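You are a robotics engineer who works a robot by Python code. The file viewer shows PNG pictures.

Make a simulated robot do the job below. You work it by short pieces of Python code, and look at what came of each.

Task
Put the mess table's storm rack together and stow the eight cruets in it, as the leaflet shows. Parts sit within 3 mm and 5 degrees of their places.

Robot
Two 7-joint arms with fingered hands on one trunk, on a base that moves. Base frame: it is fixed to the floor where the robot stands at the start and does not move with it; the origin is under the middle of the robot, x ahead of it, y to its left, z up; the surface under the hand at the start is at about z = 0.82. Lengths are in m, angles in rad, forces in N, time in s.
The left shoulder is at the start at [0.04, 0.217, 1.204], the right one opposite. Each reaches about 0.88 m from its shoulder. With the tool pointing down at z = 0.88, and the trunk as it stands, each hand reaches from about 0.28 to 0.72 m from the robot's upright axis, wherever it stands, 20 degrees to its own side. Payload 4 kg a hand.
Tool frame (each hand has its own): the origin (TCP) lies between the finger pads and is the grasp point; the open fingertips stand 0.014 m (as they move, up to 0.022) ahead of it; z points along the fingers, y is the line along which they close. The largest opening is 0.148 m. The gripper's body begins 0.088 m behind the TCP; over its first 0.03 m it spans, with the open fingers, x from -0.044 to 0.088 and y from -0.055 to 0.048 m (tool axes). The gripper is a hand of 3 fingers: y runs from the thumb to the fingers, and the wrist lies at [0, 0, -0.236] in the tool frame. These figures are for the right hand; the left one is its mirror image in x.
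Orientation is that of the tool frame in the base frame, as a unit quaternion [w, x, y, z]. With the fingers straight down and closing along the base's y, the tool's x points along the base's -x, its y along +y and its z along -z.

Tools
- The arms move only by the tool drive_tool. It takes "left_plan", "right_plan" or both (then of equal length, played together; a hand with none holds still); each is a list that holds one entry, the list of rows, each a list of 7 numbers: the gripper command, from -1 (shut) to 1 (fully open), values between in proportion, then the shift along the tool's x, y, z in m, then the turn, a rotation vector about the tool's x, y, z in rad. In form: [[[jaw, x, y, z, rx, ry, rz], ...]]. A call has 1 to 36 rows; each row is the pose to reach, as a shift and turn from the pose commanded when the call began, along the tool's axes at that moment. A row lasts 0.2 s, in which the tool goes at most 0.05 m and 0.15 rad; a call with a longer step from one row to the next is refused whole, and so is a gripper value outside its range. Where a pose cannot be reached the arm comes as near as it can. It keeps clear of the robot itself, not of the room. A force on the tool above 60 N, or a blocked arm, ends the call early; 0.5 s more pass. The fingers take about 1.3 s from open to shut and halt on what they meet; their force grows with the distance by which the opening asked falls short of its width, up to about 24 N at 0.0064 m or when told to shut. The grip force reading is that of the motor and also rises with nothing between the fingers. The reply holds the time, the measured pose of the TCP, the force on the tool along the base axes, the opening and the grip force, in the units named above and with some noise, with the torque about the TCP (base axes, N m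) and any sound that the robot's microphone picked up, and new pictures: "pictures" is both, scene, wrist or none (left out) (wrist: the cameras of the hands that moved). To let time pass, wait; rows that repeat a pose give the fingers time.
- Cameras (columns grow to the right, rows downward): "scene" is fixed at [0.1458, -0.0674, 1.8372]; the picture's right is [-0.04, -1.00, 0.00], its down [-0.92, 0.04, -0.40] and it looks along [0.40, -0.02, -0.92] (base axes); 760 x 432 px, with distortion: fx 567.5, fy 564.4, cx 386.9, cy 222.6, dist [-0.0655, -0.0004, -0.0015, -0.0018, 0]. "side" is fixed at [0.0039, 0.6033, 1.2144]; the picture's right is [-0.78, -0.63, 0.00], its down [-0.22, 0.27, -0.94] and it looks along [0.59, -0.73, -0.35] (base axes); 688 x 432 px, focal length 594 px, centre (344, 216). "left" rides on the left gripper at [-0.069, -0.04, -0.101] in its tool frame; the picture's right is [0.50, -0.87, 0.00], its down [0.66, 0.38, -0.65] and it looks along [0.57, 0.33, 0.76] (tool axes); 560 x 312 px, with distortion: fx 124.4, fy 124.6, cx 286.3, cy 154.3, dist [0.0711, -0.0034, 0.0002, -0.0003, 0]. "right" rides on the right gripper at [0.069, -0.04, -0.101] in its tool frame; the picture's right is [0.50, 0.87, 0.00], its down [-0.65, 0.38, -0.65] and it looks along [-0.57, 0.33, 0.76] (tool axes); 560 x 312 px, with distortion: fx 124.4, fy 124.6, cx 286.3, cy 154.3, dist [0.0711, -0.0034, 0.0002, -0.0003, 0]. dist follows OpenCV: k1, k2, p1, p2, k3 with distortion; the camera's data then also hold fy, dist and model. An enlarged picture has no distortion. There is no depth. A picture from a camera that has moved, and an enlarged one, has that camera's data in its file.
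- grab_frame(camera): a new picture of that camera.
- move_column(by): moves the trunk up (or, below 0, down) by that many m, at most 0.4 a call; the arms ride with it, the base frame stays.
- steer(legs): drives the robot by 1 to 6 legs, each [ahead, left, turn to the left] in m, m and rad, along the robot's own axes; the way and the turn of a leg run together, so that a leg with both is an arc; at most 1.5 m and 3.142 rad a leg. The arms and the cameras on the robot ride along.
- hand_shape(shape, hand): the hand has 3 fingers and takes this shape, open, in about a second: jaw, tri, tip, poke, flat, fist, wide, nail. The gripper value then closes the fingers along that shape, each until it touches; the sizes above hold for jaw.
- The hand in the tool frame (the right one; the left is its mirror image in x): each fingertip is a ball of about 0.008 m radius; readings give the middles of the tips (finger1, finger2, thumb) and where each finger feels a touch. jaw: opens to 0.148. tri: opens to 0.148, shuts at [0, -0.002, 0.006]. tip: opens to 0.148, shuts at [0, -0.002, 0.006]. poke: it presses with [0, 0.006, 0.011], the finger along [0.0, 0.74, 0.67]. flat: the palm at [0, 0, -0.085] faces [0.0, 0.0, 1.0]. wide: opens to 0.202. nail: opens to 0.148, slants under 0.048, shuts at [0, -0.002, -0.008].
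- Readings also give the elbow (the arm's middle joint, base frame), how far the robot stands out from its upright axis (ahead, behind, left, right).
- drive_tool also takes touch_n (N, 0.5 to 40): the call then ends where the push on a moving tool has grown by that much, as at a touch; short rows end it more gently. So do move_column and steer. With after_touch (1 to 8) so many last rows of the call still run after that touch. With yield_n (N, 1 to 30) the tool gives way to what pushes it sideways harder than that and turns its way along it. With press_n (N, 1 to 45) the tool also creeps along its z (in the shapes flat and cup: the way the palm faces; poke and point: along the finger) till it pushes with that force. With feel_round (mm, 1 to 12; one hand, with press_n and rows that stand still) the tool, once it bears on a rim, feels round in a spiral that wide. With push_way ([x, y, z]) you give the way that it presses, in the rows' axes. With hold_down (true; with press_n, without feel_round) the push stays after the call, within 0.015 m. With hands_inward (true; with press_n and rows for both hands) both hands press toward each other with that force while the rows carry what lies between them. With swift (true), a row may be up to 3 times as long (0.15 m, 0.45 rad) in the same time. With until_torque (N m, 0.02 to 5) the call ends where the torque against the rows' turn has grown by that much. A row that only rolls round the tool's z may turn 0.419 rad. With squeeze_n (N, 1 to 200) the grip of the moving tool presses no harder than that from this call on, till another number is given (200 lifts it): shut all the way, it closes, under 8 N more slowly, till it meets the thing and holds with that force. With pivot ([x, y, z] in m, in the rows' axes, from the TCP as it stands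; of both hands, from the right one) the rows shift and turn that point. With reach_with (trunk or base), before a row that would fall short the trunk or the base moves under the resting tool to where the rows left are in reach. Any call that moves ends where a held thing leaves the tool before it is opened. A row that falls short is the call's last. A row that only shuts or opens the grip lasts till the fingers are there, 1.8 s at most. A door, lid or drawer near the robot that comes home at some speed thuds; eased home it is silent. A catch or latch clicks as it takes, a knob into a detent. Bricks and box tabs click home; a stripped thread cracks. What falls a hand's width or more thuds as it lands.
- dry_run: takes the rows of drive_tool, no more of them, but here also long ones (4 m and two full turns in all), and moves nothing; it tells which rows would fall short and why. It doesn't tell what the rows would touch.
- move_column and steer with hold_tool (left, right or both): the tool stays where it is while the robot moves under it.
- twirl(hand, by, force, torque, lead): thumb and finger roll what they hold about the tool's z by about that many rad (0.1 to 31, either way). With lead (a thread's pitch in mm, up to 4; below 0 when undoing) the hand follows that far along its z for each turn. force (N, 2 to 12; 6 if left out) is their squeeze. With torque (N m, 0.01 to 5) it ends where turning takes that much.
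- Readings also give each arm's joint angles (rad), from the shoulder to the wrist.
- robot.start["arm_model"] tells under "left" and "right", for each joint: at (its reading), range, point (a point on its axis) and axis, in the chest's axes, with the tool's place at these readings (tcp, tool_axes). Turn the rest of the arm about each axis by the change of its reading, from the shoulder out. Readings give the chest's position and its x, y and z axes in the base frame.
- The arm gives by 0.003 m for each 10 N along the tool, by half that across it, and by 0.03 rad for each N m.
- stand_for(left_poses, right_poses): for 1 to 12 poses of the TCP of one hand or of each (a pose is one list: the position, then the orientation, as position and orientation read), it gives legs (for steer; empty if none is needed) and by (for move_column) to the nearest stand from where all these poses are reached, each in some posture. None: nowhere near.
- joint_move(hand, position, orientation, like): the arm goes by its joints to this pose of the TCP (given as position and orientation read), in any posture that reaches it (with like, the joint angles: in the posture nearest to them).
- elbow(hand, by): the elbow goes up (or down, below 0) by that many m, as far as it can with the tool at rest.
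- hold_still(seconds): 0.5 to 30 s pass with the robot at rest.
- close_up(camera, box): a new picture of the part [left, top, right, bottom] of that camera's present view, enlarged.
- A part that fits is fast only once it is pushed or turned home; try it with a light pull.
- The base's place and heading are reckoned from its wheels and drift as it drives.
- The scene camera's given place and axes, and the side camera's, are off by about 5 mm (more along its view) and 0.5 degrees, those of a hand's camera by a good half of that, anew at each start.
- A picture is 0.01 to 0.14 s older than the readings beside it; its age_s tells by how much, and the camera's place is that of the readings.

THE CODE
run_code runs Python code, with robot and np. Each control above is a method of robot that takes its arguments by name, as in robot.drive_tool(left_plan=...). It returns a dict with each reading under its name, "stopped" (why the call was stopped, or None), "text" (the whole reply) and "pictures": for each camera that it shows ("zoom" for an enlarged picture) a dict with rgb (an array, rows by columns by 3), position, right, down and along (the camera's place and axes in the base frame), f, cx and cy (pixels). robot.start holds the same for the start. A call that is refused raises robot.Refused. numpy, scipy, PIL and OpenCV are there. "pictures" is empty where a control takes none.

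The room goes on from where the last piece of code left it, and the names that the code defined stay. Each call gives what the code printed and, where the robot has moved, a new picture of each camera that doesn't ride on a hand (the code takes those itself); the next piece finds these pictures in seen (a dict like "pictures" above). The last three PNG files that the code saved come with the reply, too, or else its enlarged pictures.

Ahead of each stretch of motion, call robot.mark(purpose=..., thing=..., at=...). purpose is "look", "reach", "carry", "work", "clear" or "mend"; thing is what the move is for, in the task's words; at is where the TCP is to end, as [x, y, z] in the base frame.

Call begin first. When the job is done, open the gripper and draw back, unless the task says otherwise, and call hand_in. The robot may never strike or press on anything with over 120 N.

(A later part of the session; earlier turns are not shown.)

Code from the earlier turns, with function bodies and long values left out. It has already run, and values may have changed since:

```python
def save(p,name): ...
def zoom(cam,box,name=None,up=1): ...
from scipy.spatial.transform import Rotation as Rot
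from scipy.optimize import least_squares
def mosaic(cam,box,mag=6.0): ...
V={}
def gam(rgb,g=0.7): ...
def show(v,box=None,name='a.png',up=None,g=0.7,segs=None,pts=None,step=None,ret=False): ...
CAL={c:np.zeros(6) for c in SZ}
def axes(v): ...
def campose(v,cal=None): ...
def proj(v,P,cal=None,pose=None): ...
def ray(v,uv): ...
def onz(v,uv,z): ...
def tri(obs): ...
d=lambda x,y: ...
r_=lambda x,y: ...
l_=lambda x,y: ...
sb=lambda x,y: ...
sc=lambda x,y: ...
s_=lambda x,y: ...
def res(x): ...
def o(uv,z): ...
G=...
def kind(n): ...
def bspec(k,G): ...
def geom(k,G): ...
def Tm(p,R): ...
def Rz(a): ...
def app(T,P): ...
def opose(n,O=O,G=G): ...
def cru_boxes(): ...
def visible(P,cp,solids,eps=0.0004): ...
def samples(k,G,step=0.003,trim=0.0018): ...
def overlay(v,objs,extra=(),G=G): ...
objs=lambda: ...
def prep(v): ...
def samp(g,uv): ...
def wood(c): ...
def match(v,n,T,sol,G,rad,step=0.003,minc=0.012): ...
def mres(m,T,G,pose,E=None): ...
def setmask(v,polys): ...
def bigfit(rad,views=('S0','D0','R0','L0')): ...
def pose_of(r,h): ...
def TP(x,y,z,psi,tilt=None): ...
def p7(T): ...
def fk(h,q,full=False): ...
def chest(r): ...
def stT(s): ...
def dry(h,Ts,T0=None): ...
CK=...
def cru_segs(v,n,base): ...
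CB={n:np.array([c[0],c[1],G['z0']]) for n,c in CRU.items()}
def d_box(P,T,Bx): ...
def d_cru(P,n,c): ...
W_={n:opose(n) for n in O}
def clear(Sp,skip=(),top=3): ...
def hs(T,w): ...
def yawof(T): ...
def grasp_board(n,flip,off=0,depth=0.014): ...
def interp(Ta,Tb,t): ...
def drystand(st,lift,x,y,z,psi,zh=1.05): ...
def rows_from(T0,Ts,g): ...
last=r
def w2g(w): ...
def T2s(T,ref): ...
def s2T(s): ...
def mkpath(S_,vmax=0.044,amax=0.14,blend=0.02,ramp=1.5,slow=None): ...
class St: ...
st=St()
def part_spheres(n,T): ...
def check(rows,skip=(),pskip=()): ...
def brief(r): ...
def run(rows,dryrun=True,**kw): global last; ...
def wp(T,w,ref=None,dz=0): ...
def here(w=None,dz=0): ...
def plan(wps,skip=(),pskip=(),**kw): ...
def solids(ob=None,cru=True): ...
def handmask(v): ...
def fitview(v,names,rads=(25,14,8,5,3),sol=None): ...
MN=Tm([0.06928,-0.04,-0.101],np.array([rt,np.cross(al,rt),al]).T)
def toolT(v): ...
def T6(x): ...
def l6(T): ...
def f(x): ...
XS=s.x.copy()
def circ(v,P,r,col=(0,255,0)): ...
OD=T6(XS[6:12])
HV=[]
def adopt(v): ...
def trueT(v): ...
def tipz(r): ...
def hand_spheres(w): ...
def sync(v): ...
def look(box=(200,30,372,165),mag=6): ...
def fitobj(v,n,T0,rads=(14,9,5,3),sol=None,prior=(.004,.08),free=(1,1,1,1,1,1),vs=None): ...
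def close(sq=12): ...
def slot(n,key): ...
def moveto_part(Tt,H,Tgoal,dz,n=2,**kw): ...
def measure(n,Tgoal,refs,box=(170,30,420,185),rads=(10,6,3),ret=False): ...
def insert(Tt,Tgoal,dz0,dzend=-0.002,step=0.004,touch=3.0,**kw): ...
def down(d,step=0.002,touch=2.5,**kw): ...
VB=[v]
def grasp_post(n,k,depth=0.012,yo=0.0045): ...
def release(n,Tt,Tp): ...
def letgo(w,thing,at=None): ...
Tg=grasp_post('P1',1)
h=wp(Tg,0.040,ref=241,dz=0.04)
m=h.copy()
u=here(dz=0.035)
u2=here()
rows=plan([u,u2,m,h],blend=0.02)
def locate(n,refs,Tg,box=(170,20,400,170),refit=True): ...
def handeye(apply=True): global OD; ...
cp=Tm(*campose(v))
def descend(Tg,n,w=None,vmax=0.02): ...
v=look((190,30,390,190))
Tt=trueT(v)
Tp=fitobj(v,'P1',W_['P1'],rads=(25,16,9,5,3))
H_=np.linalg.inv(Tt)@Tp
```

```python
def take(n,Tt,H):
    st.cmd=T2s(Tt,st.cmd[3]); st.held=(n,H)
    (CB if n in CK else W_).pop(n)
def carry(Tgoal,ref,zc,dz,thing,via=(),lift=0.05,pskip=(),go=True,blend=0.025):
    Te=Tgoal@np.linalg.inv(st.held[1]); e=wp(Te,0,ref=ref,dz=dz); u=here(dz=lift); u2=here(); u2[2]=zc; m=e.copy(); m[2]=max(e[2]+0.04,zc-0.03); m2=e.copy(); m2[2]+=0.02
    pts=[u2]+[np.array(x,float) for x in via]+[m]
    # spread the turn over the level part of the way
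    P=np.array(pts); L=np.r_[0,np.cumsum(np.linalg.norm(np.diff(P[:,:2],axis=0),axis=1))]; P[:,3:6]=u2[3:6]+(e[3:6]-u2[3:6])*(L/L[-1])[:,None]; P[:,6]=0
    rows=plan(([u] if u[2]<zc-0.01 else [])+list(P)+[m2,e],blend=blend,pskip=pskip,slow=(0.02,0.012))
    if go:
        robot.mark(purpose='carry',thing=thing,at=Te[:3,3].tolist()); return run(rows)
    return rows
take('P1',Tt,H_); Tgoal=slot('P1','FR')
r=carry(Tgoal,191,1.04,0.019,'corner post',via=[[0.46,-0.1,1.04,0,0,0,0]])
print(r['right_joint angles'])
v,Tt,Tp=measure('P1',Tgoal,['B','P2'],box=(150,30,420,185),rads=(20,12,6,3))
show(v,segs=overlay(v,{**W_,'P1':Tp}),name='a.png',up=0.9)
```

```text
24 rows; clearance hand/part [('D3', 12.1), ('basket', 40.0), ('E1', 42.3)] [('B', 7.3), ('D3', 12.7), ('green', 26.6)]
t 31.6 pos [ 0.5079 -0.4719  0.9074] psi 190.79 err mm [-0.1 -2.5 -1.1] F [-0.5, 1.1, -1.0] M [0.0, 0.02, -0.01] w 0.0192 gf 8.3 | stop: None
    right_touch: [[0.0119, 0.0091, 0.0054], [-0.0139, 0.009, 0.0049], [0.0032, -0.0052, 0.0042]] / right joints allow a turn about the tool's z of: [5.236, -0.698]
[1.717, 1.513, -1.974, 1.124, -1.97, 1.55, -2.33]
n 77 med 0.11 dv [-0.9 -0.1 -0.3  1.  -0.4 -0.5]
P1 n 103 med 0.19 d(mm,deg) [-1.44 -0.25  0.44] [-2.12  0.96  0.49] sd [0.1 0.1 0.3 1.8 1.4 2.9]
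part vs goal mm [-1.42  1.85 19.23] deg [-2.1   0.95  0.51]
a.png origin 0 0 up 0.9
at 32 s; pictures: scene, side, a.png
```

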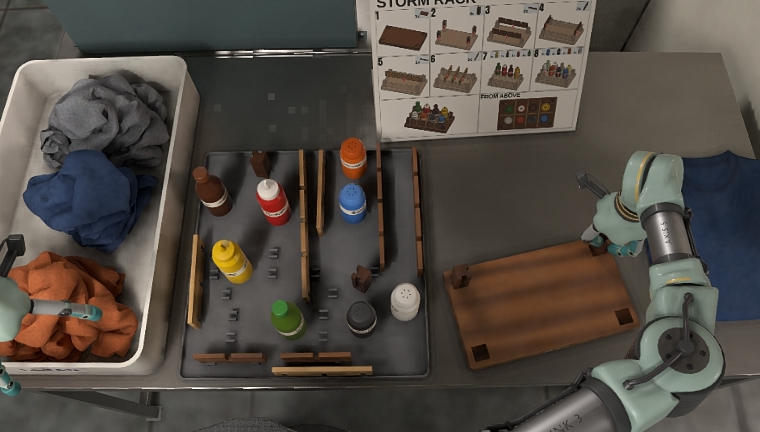

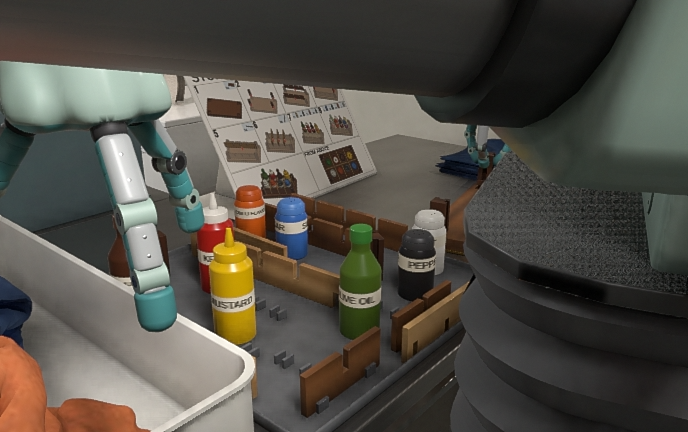

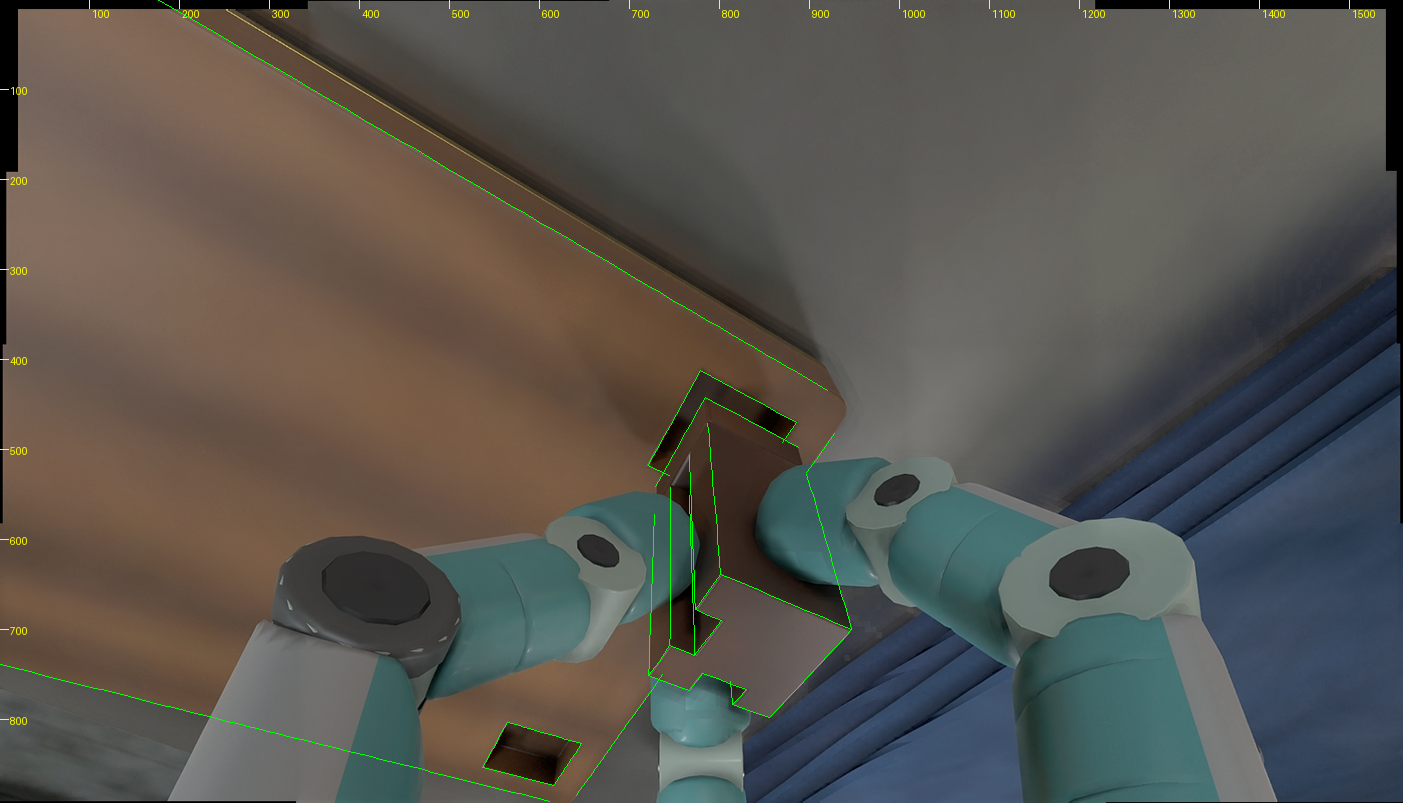

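```python
VB.append(v)
for u in VB+[V['S0'],V['R0']]:
    m=match(u,'B',W_['B'],solids({'B':W_['B']},False),G,6); rr=mres(m,W_['B'],G,campose(u))
    print({int(i):round(float(np.median(rr[m['idx']==i])),1) for i in np.unique(m['idx'])})
r=moveto_part(Tt,st.held[1],Tgoal,0.0142)
v,Tt,Tp=measure('P1',Tgoal,['B','P2'],box=(190,50,380,185))
show(v,box=[330,200,800,700],name='a.png',up=1.6,g=0.6)
```

```text
{5: -0.5, 6: 0.8, 7: 0.5, 8: -1.5, 9: 0.8, 10: 2.0, 11: 0.3, 12: -0.3, 13: -0.9, 14: -0.9, 15: 1.3, 16: 1.9, 18: -0.2, 19: -0.2}
{0: 0.3, 1: -0.1, 2: 0.1, 3: -0.1, 8: 4.6, 9: 0.4, 10: 0.0, 11: 0.1, 16: 0.0, 17: 0.1, 19: 0.1}
{0: -0.1, 1: 0.0, 2: 0.0, 3: 0.1, 4: 0.2, 5: 0.1, 6: -0.1, 7: 0.0, 8: 0.2, 9: 0.0, 10: -0.1, 11: -0.0, 12: 0.1, 13: -0.1, 14: 0.1, 15: 0.1, 16: 0.2, 17: 0.2, 18: 0.1, 19: 0.0}
{5: -1.6, 6: 1.0, 7: -2.9, 8: -4.7, 9: 4.0, 10: 4.3, 11: -4.2, 12: -5.5, 13: 3.0, 14: -3.2, 15: -3.1, 16: 4.7, 18: 2.9, 19: 4.1}
t 32.6 pos [ 0.5113 -0.4707  0.9032] psi 190.10 err mm [ 2.8 -2.4 -0.2] F [-0.3, 0.8, -0.9] M [0.04, 0.02, 0.0] w 0.0202 gf 8.3 | stop: None
    right_touch: [[0.012, 0.009, 0.0051], [-0.0142, 0.0087, 0.0052], [0.0032, -0.0053, 0.0032]] / right joints allow a turn about the tool's z of: [5.411, -0.524]
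n 68 med 0.10 dv [-0.1  0.5  0.3  0.1 -0.3  0.1]
P1 n 97 med 0.24 d(mm,deg) [ 0.24  0.06 -0.09] [-0.11 -0.79  0.02] sd [0.1 0.2 0.3 1.9 1.5 3. ]
part vs goal mm [ 0.81 -0.32 14.46] deg [-0.21 -0.92 -0.11]
a.png origin 330 200 up 1.6
at 33 s; pictures: scene, side, a.png
```

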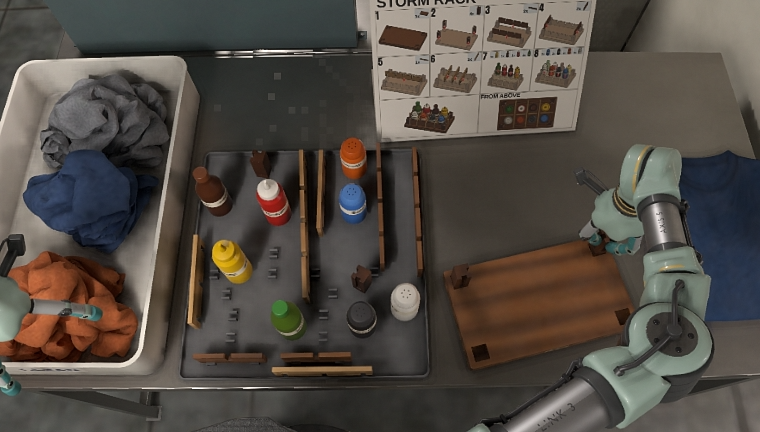

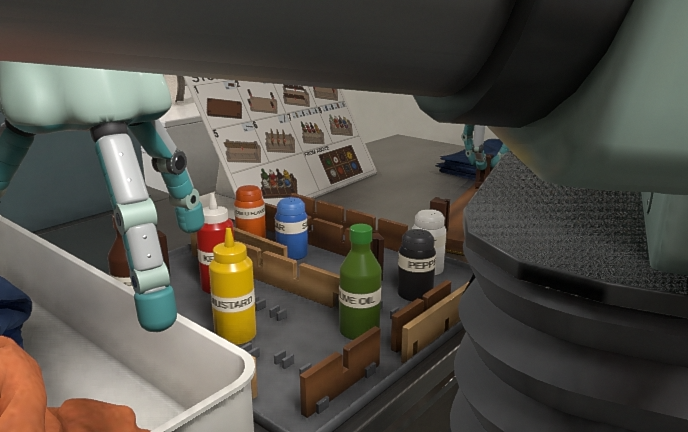

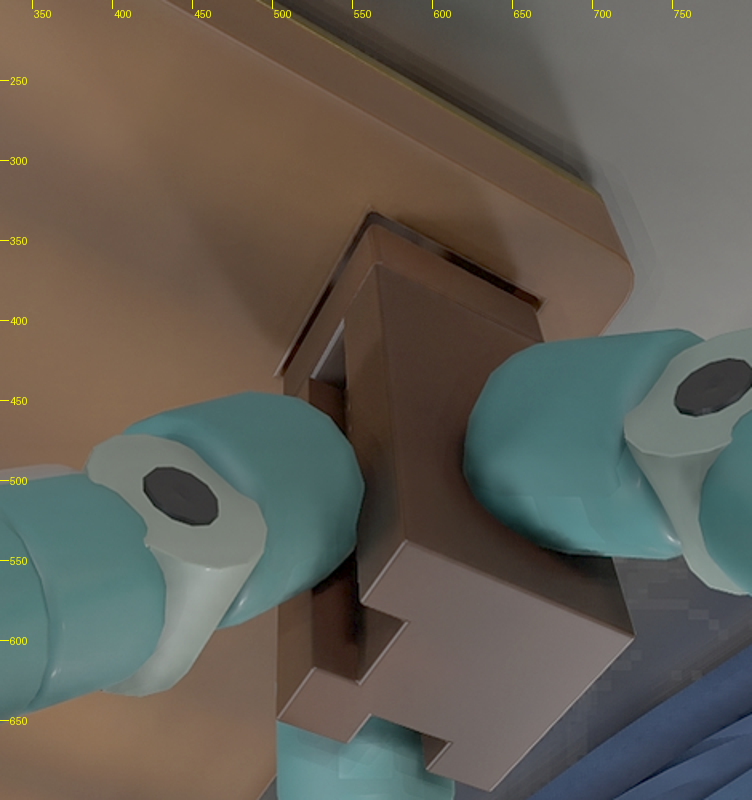

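```python
Tg2=Tgoal@Tm([0.0003,0,0],Rot.from_euler('y',-0.4,degrees=True).as_matrix())
r=insert(Tt,Tg2,0.0138,dzend=-0.003,touch=2.5)
v,Tt,Tp=measure('P1',Tgoal,['B','P2'],box=(190,50,380,185))
show(v,box=[330,200,800,700],name='a.png',up=1.2,g=0.6)
```

```text
STOPPED
t 34.6 pos [ 0.5105 -0.4714  0.8888] psi 190.21 err mm [0. 0. 0.] F [-0.2, -0.7, 1.1] M [-0.01, 0.0, -0.01] w 0.0195 gf 9.3 | stop: stopped in row 6 (right hand): the force on the tool changed by as much as was asked; the commanded pose now lies on the row's line, as far along as the tool got
    right_touch: [[0.012, 0.0091, 0.0042], [-0.0142, 0.0094, 0.0049], [0.0034, -0.0049, 0.0051]] / right joints allow a turn about the tool's z of: [5.236, -0.524] / stopped in row 6 (right hand): the force on the tool changed by as much as was asked; the commanded pose now lies on the row's line, as far along as the tool got
n 41 med 0.06 dv [-0.9 -0.5  0.3  0.1 -1.9  0.3]
P1 n 78 med 0.19 d(mm,deg) [-0.38  0.49  0.11] [0.47 0.55 0.04] sd [0.3 0.4 0.3 5.8 4.  3.7]
part vs goal mm [-0.47  0.5   0.31] deg [ 0.39  0.02 -0.09]
a.png origin 330 200 up 1.2
at 35 s; pictures: scene, side, a.png
```

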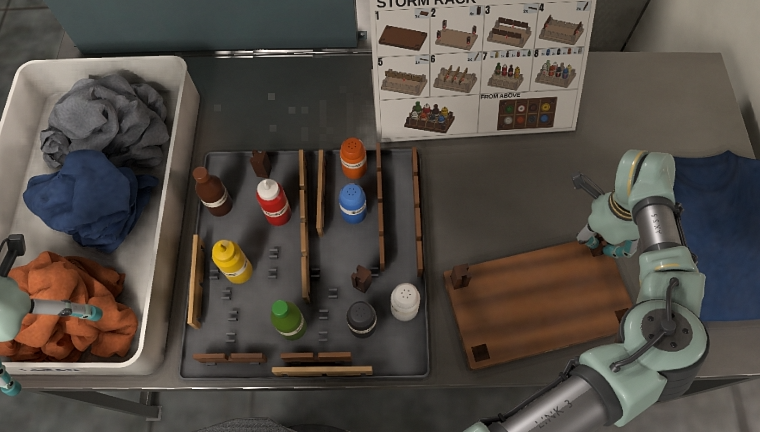

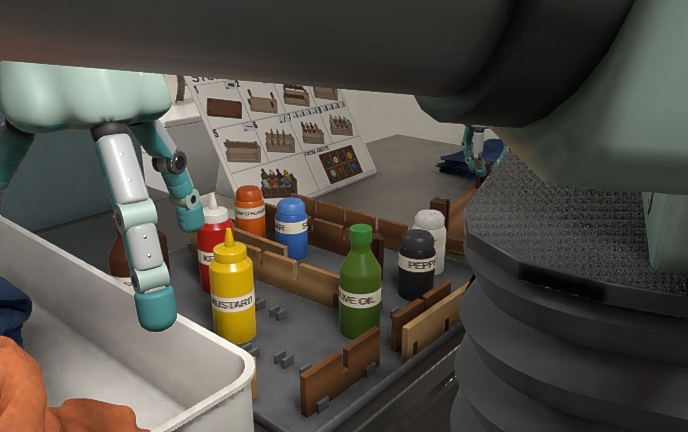

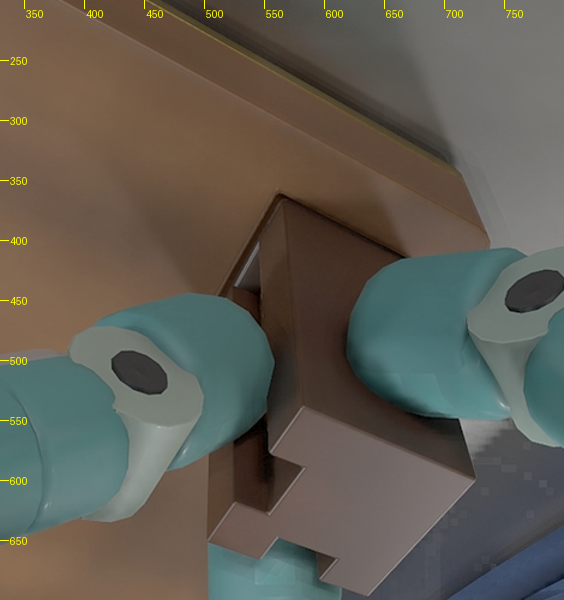

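```python
release('P1',Tt,Tgoal)
letgo(0.040,'corner post')
def reach(Tg,ref,w,zc,thing,dz=0.04,via=(),lift=0.035,go=True,skip=(),wup=None):
    h=wp(Tg,w,ref=ref,dz=dz); m=h.copy(); m[2]=max(zc,h[2]+0.015); u=here(dz=lift); u2=here(); u2[2]=max(zc,u[2]+0.01)
    P=np.array([u2]+[np.array(x,float) for x in via]+[m]); L=np.r_[0,np.cumsum(np.linalg.norm(np.diff(P[:,:2],axis=0),axis=1))]; P[:,3:7]=u2[3:7]+(h[3:7]-u2[3:7])*(L/L[-1])[:,None]
    rows=plan([u]+list(P)+[h],blend=0.022,skip=skip)
    if go:
        robot.mark(purpose='reach',thing=thing,at=Tg[:3,3].tolist()); return run(rows)
    return rows
Tg=grasp_post('P3',2,yo=0.0065); print(clear(hs(Tg,0.040),['P3']))
r=reach(Tg,237,0.040,0.965,'corner post')
v,Tt=locate('P3',['SP','D2','LR2','E2','D1'],Tg)
show(v,segs=overlay(v,W_,cru_boxes()),name='a.png',up=0.6)
```

```text
t 36.0 pos [ 0.5106 -0.4712  0.8886] psi 190.21 err mm [ 1.7 -2.8 -0.9] F [0.5, 0.5, -0.5] M [0.01, 0.04, 0.02] w 0.04 gf 0.1 | stop: None
    right_mean force: [-0.32, 0.0, 0.51] / right joints allow a turn about the tool's z of: [5.236, -0.524]
[('black', 9.6), ('white', 15.4), ('LR2', 22.6)]
14 rows; clearance hand/part [('P1', 2.8), ('black', 18.0), ('P3', 19.2)] []
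t 40.0 pos [ 0.4597 -0.0314  0.9186] psi 236.72 err mm [ 1.1 -2.5 -3.3] F [0.9, -1.3, 0.0] M [0.04, 0.02, -0.03] w 0.0396 gf 0.0 | stop: None
    right joints allow a turn about the tool's z of: [5.236, -1.396]
n 347 med 0.33 dv [ 0.  -0.6  0.2 -0.6  0.8  1.9]
tool vs grasp mm [ -0.3  -0.8 -37.3] deg [-0.1  -0.35 -0.1 ]
a.png origin 0 0 up 0.6
at 40 s; pictures: scene, side, a.png
```

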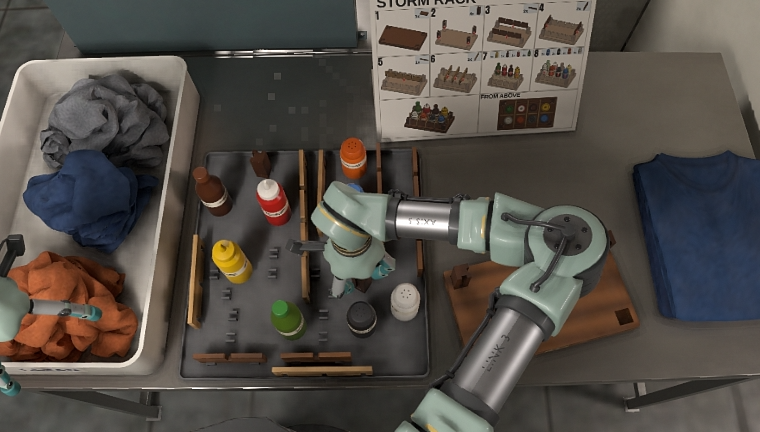

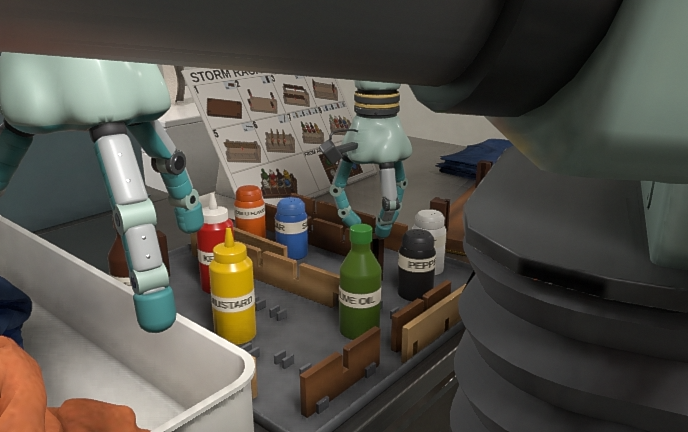

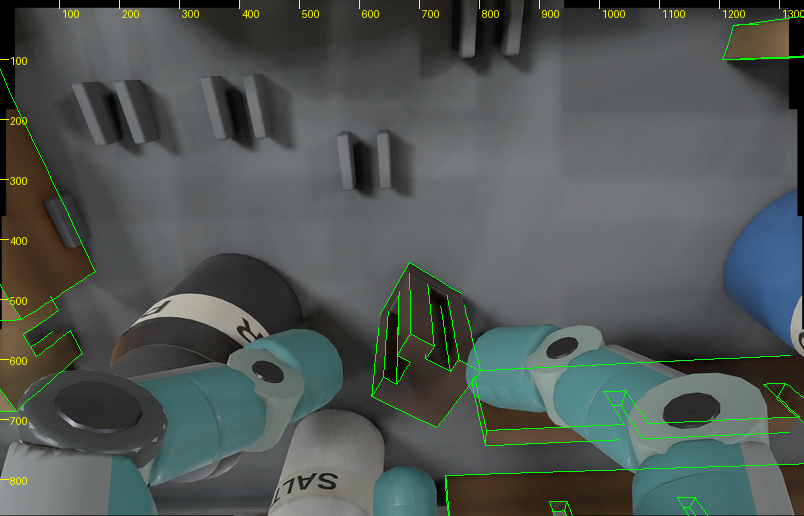

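```python
def inhand(n,refs,box=(190,30,390,190),rads=(25,16,9,5,3),prior=(.004,.08)):
    v=look(box); fitview(v,refs,rads=(10,6,3)); Tt=trueT(v)
    Tp=fitobj(v,n,W_[n],rads=rads,prior=prior); H=np.linalg.inv(Tt)@Tp; print('origin in hand',H[:3,3],'tilt',np.degrees(np.arccos(Tp[2,2])))
    print('tips in part frame',app(np.linalg.inv(H),last['right_fingertips']).round(4).tolist()); return v,Tt,Tp,H
r=descend(Tg,'P3'); r=close(12)
v,Tt,Tp,H_=inhand('P3',['LR2','LR1','E2','D2'])
show(v,box=[250,300,900,900],segs=overlay(v,{'P3':Tp}),name='a.png',up=1.0)
```

```text
4 rows; clearance hand/part [('black', 9.6), ('white', 15.4), ('LR2', 22.6)] []
t 41.1 pos [ 0.4606 -0.0325  0.8824] psi 236.56 err mm [ 2.  -3.6  0.5] F [0.8, 0.4, 0.8] M [0.03, -0.01, 0.02] w 0.0396 gf 0.0 | stop: None
    right joints allow a turn about the tool's z of: [5.236, -1.396]
t 43.3 pos [ 0.4604 -0.0325  0.8825] psi 236.56 err mm [ 1.8 -3.6  0.6] F [1.1, 0.0, 0.7] M [0.02, 0.04, 0.02] w 0.0172 gf 10.0 | stop: None
    right_mean force: [-0.16, -0.09, 0.01] / right_touch: [[0.0133, 0.0076, 0.0054], [-0.0127, 0.0093, 0.0053], [-0.0015, -0.004, 0.0047]] / right joints allow a turn about the tool's z of: [5.236, -1.396]
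[[0.0169, 0.0094, 0.0054], [-0.0182, 0.0089, 0.0049], [-0.0006, -0.0083, 0.0044]]
n 88 med 0.15 dv [-0.2  0.2 -1.  -1.2 -1.   0.6]
P3 n 122 med 0.23 d(mm,deg) [ 0.05 -0.54  0.9 ] [5.34 0.48 0.37] sd [0.1 0.1 0.2 1.7 1.8 2.7]
origin in hand [0.0003 0.0042 0.0569] tilt 5.358871868276721
tips in part frame [[0.0162, -0.0006, 0.0519], [-0.0189, 0.0001, 0.052], [-0.0012, 0.0172, 0.0511]]
a.png origin 250 300 up 1.0
at 43 s; pictures: scene, side, a.png
```

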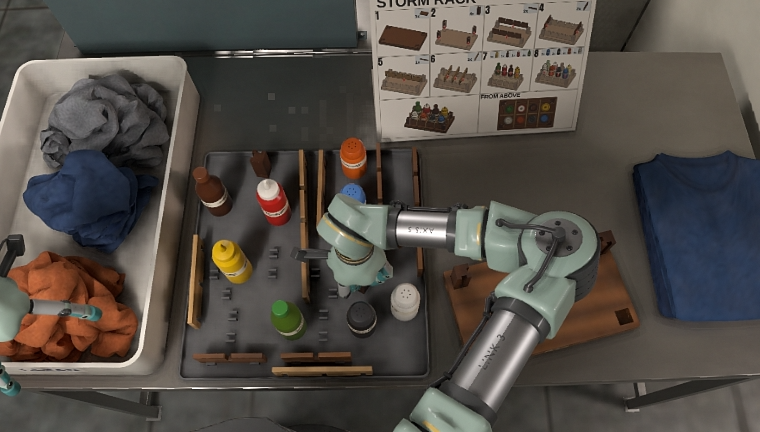

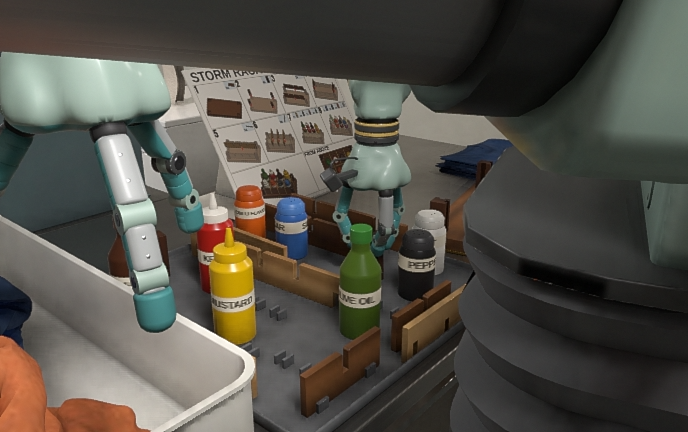

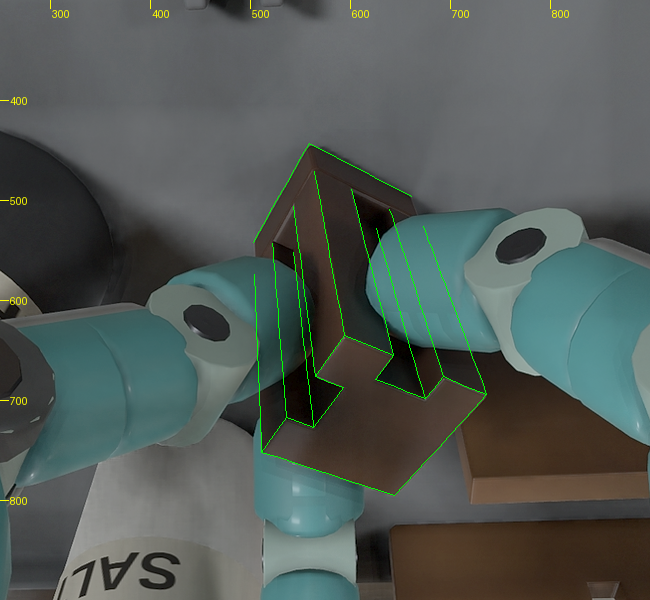

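```python
take('P3',Tt,H_); Tgoal=slot('P3','NR')
r=carry(Tgoal,191,1.0,0.019,'corner post')
print(r['right_joint angles'])
v,Tt,Tp=measure('P3',Tgoal,['B','P2','P1'],box=(150,30,420,185),rads=(20,12,6,3))
show(v,segs=overlay(v,{**W_,'P3':Tp}),name='a.png',up=0.7)
```

```text
17 rows; clearance hand/part [('black', 12.8), ('white', 20.3), ('LR2', 26.9)] [('B', 7.3), ('white', 22.9), ('LR2', 25.0)]
t 47.3 pos [ 0.3758 -0.4959  0.9077] psi 190.68 err mm [ 2.2 -2.2 -0.8] F [-0.4, -0.1, -0.4] M [-0.01, -0.01, 0.0] w 0.0177 gf 12.1 | stop: None
    right_touch: [[0.013, 0.0086, 0.0052], [-0.0112, 0.0089, 0.0047], [-0.0002, -0.0039, 0.0038]] / right joints allow a turn about the tool's z of: [5.76, -0.698]
[1.969, 1.93, -1.986, 1.524, -2.347, 1.792, -2.414]
n 39 med 0.14 dv [-0.4  1.3 -0.7 -1.5  0.7 -0.2]
P3 n 115 med 0.25 d(mm,deg) [ 0.23 -0.11  0.74] [0.54 0.05 1.03] sd [0.1 0.1 0.2 1.6 2.3 3. ]
part vs goal mm [-0.33  0.37 19.57] deg [ 0.56 -0.01  1.07]
a.png origin 0 0 up 0.7
at 47 s; pictures: scene, side, a.png
```

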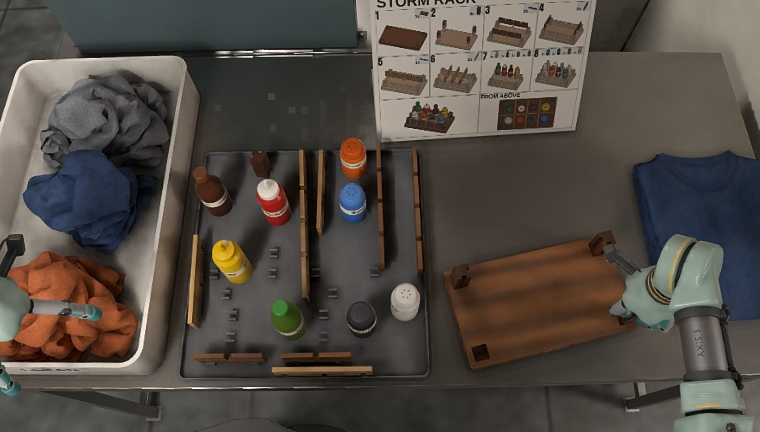

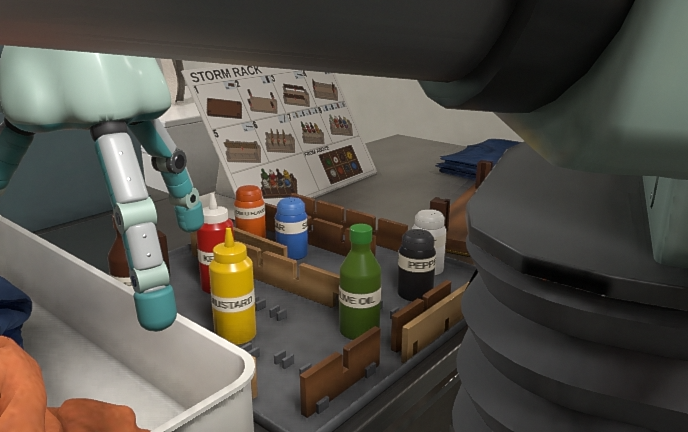

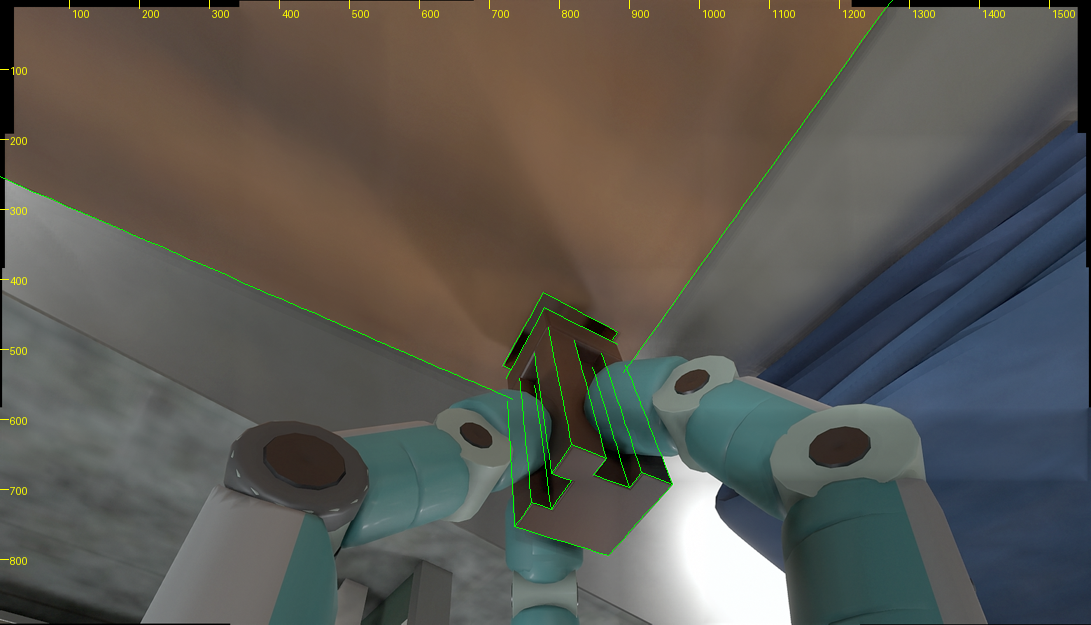

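```python
r=insert(Tt,Tgoal,0.017,dzend=-0.003,touch=2.5)
v,Tt,Tp=measure('P3',Tgoal,['B'],box=(170,40,400,185))
show(v,box=[450,250,950,800],name='a.png',up=1.1,g=0.6)
```

```text
STOPPED
t 49.3 pos [ 0.3772 -0.4963  0.8893] psi 189.77 err mm [0. 0. 0.] F [-1.5, -0.2, 0.9] M [-0.03, 0.08, -0.01] w 0.0173 gf 12.7 | stop: stopped in row 6 (right hand): the force on the tool changed by as much as was asked; the commanded pose now lies on the row's line, as far along as the tool got
    right_touch: [[0.0141, 0.0087, 0.0045], [-0.0121, 0.0094, 0.0048], [-0.001, -0.0033, 0.0039]] / right joints allow a turn about the tool's z of: [5.585, -0.698] / stopped in row 6 (right hand): the force on the tool changed by as much as was asked; the commanded pose now lies on the row's line, as far along as the tool got
n 33 med 0.25 dv [-0.5  2.4  0.4 -8.1 -2.9 -0.6]
P3 n 94 med 0.31 d(mm,deg) [-0.44 -0.24  0.01] [-0.38  0.56 -0.33] sd [0.3 0.3 0.3 3.8 4.7 4.2]
part vs goal mm [0.36 0.13 1.25] deg [-0.71  0.66 -0.24]
a.png origin 450 250 up 1.1
at 49 s; pictures: scene, side, a.png
```

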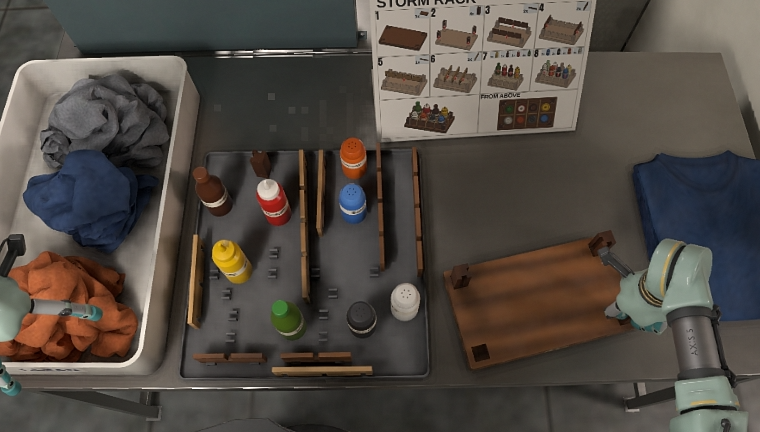

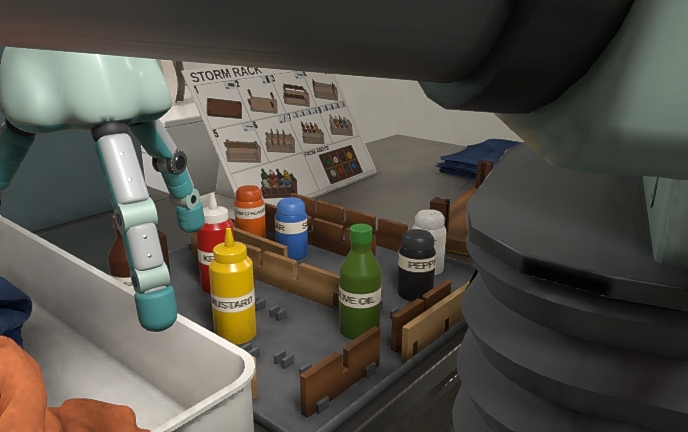

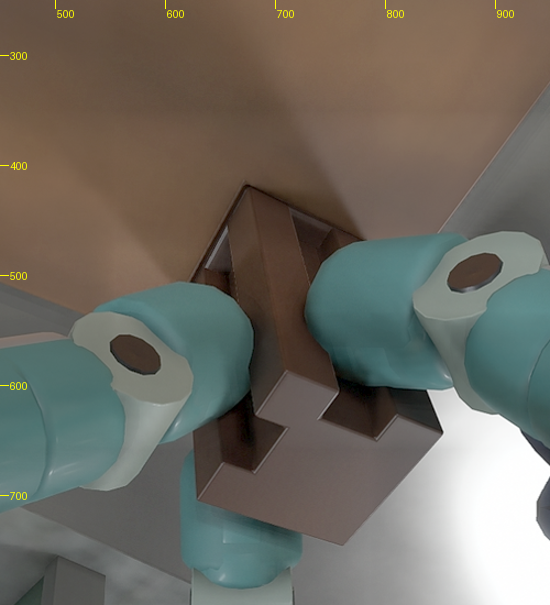

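```python
release('P3',Tt,Tgoal)
def lean(T,deg,d,piv=0.005):
    d=np.array(d,float)/np.linalg.norm(d); R=Rot.from_rotvec(np.radians(deg)*np.array([d[1],-d[0],0])).as_matrix(); p=T[:3,3]+T[:3,2]*piv
    return Tm(p-R@p,R)@T
for k in(1,2,3):
  for ln in (8,10):
    Tg=lean(grasp_post('P4',k,depth=0.013,yo=0.006),ln,[.946,.325]); ref=-11.7+90*k
    Te=slot('P4','NL')@np.linalg.inv(W_['P4'])@Tg
    a=wp(Tg,.04,ref=ref); seq=[here(dz=.1),a+[0,0,.12,0,0,0,0],a,a+[0,0,.14,0,0,0,0],wp(Te,.04,ref=ref-67,dz=.12),wp(Te,.04,ref=ref-67)]
    seq.insert(1,(seq[0]+seq[1])/2)
    print(k,ln,clear(hs(Tg,.04),['P4']),robot.dry_run(right_plan=[rows_from(s2T(st.cmd),[s2T(s) for s in seq],0)])['text'].split('\n')[0][:200])
print(last['chest position'])
```

```text
1 8 [('red', 25.8), ('brown', 30.3), ('SP', 36.3)] every row is in reach
1 10 [('red', 24.7), ('brown', 29.3), ('SP', 35.6)] every row is in reach
2 8 [('red', 9.4), ('brown', 41.0), ('SP', 48.1)] every row is in reach
2 10 [('red', 8.1), ('brown', 40.1), ('SP', 48.1)] every row is in reach
3 8 [('brown', 10.4), ('red', 17.3), ('SP', 30.9)] every row is in reach
3 10 [('brown', 8.8), ('red', 16.2), ('SP', 30.7)] right hand would fall short: row 6, 7 (row 6: joint 4 at its end (1 is at the shoulder); short by 0.034 m and 0.07 rad; another posture of the arm reaches the last pose; with reach_with the robot look
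[-0.0082, 0.143, 1.2121]
at 49 s; pictures: scene, side
```

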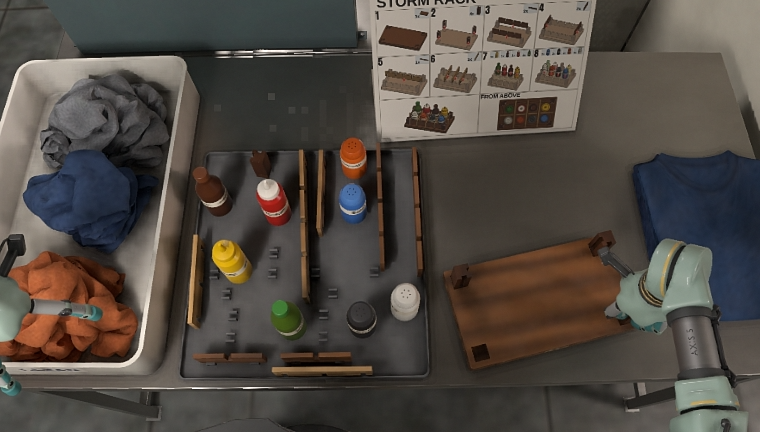

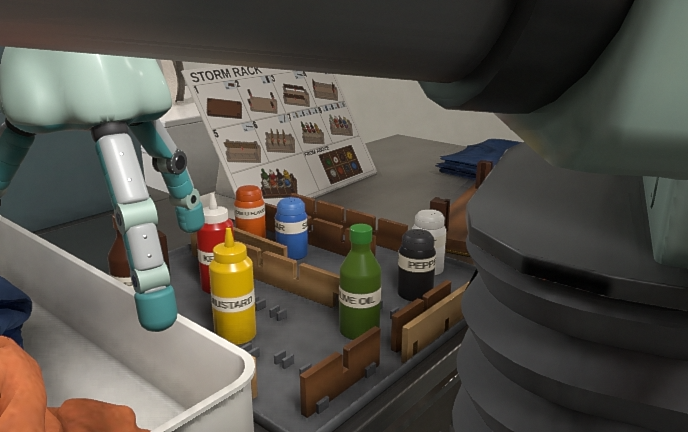

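```python
letgo(0.040,'corner post')
Tg=lean(grasp_post('P4',1,depth=0.013,yo=0.007),9,[.946,.325])
r=reach(Tg,78,0.042,1.0,'corner post',via=[[0.55,-0.12,1.0,0,0,0,0]])
print(r['right_joint angles'])
v,Tt=locate('P4',['SP','D2','LR2','D3'],Tg)
show(v,segs=overlay(v,W_,cru_boxes()),name='a.png',up=0.6)
```

```text
t 50.7 pos [ 0.3775 -0.496   0.8893] psi 189.88 err mm [ 3.  -3.8 -0.5] F [-0.2, 0.6, -0.4] M [-0.02, 0.01, -0.04] w 0.0401 gf 0.1 | stop: None
    right_mean force: [-0.27, 0.0, 0.28] / right joints allow a turn about the tool's z of: [5.585, -0.698]
22 rows; clearance hand/part [('P3', 3.2), ('P4', 15.0), ('red', 34.7)] []
t 56.5 pos [0.7256 0.1534 0.9234] psi 78.11 err mm [ 7.8 -6.6  2.6] F [-0.3, -0.2, -0.8] M [0.02, 0.0, 0.0] w 0.0406 gf 0.2 | stop: None
    right joints allow a turn about the tool's z of: [2.618, -3.316]
[1.499, 0.222, -1.625, 0.607, -2.068, 1.571, 0.414]
n 173 med 0.49 dv [  0.6   2.    1.3 -19.4  -1.4   0.8]
tool vs grasp mm [ -2.5 -10.5 -41.4] deg [0.31 0.81 0.16]
a.png origin 0 0 up 0.6
at 57 s; pictures: scene, side, a.png
```

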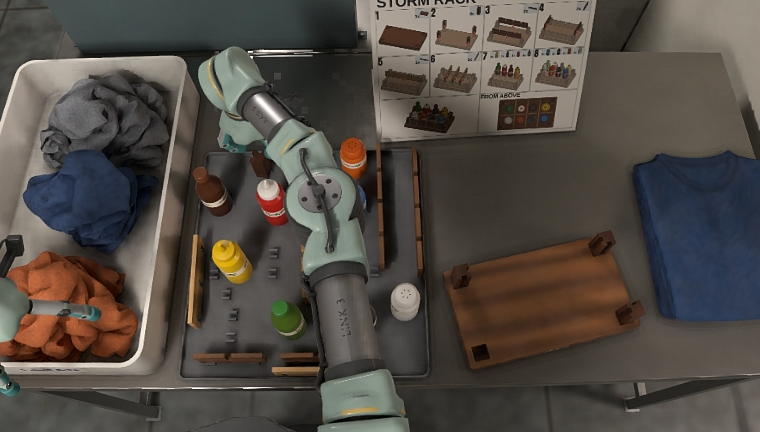

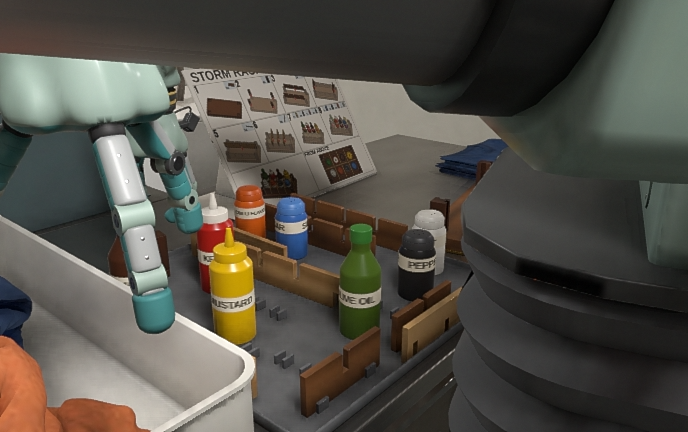

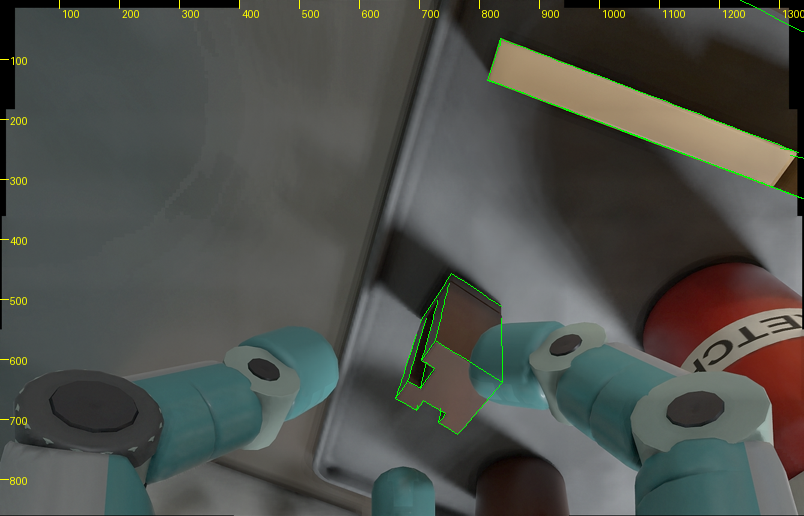

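```python
HV.pop()
def fitview(v,names,rads=(25,14,8,5,3),sol=None,pr=(.0004,.0006)):
    v['dv']=v.get('dv',np.zeros(6)); sol=sol or solids()
    for rad in rads:
        M=[m for n in names for m in [match(v,n,W_[n],sol,G,rad)] if m]; EE=[geom(kind(m['n']),G)[0] for m in M]
        def f(x):
            v['dv']=x; ps=campose(v); r=np.concatenate([mres(m,W_[m['n']],G,ps,E) for m,E in zip(M,EE)]+[np.zeros(0)]); c=max(0.7,rad/5)
            return np.r_[np.sign(r)*c*np.sqrt(np.log1p((r/c)**2)),x/np.repeat(pr,3)]
        s=least_squares(f,v['dv'].copy(),x_scale=0.001); v['dv']=s.x
    r=f(s.x); print('view n',len(r)-6,'med %.2f'%np.median(np.abs(r)),'dv',np.round(s.x*1000,1))
v['dv']=np.zeros(6); fitview(v,['P4','SP'],rads=(14,8,4))
Tp=fitobj(v,'P4',W_['P4'],free=(1,1,0,0,0,1)); Ts=fitobj(v,'SP',W_['SP'],free=(1,1,0,0,0,1))
Tt=trueT(v); print(l6(np.linalg.inv(Tg)@Tt)*1000, l6(np.linalg.inv(Tg)@toolT(v))*1000)
show(v,box=[600,30,1340,780],segs=overlay(v,W_),name='a.png',up=1.3)
```

```text
view n 154 med 0.47 dv [ 0.8 -0.8  0.2 -0.5 -0.2  0.6]
P4 n 115 med 0.38 d(mm,deg) [-0.02 -0.02  0.  ] [ 0.   0.  -0.1] sd [0.  0.1 4.1]
SP n 78 med 0.46 d(mm,deg) [0.24 0.22 0.  ] [ 0.    0.   -0.13] sd [0.1 0.1 0.8]
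[ -1.5884 -10.843  -41.7173   0.4937  -3.8512   5.809 ] [ -2.2441  -9.9074 -41.5978   0.2926  -4.2305   6.5302]
a.png origin 600 30 up 1.3
at 57 s; pictures: a.png
```

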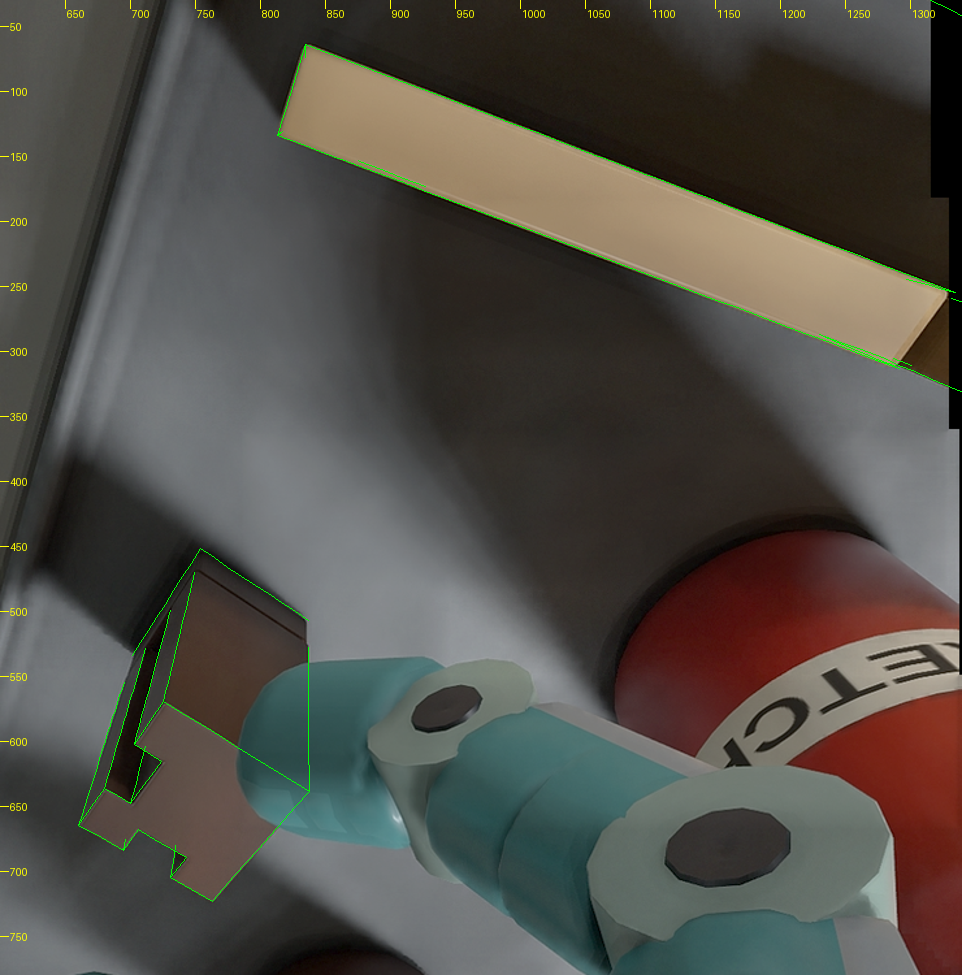

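```python
st.cmd=T2s(Tt,st.cmd[3]); r=descend(Tg,'P4'); r=close(12)
v,Tt,Tp,H_=inhand('P4',['SP','D2'])
show(v,box=[250,300,900,900],segs=overlay(v,{'P4':Tp}),name='a.png',up=1.0)
```

```text
4 rows; clearance hand/part [('red', 26.0), ('brown', 30.4), ('SP', 35.2)] []
t 58.0 pos [0.7177 0.1571 0.8798] psi 78.20 err mm [-0.1 -2.9 -1. ] F [0.7, 0.2, 0.4] M [0.01, -0.01, 0.01] w 0.0406 gf 0.0 | stop: None
    right joints allow a turn about the tool's z of: [2.618, -3.491]
t 60.1 pos [0.7178 0.1571 0.8797] psi 78.20 err mm [ 0.  -2.9 -1.1] F [-0.3, -0.5, 0.0] M [0.01, 0.0, -0.02] w 0.019 gf 12.5 | stop: None
    right_mean force: [-0.17, -0.07, 0.2] / right_touch: [[0.0129, 0.0097, 0.0052], [-0.0132, 0.0068, 0.0044], [0.0011, -0.0036, 0.0033]] / right joints allow a turn about the tool's z of: [2.618, -3.491]
[[0.0178, 0.0089, 0.0055], [-0.0174, 0.0083, 0.0057], [0.0004, -0.008, 0.0041]]
view n 31 med 0.51 dv [ 0.  -0.5  0.3  0.2  0.  -0. ]
P4 n 50 med 0.65 d(mm,deg) [ 0.54  3.13 -4.36] [-0.49 -0.07  4.23] sd [0.1 0.4 0.6 4.4 4.  9.1]
origin in hand [0.0009 0.0118 0.0605] tilt 0.4912948579141631
tips in part frame [[-0.0059, -0.0211, 0.0533], [-0.0029, 0.0139, 0.0561], [0.0118, -0.0053, 0.0584]]
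a.png origin 250 300 up 1.0
at 60 s; pictures: scene, side, a.png
```

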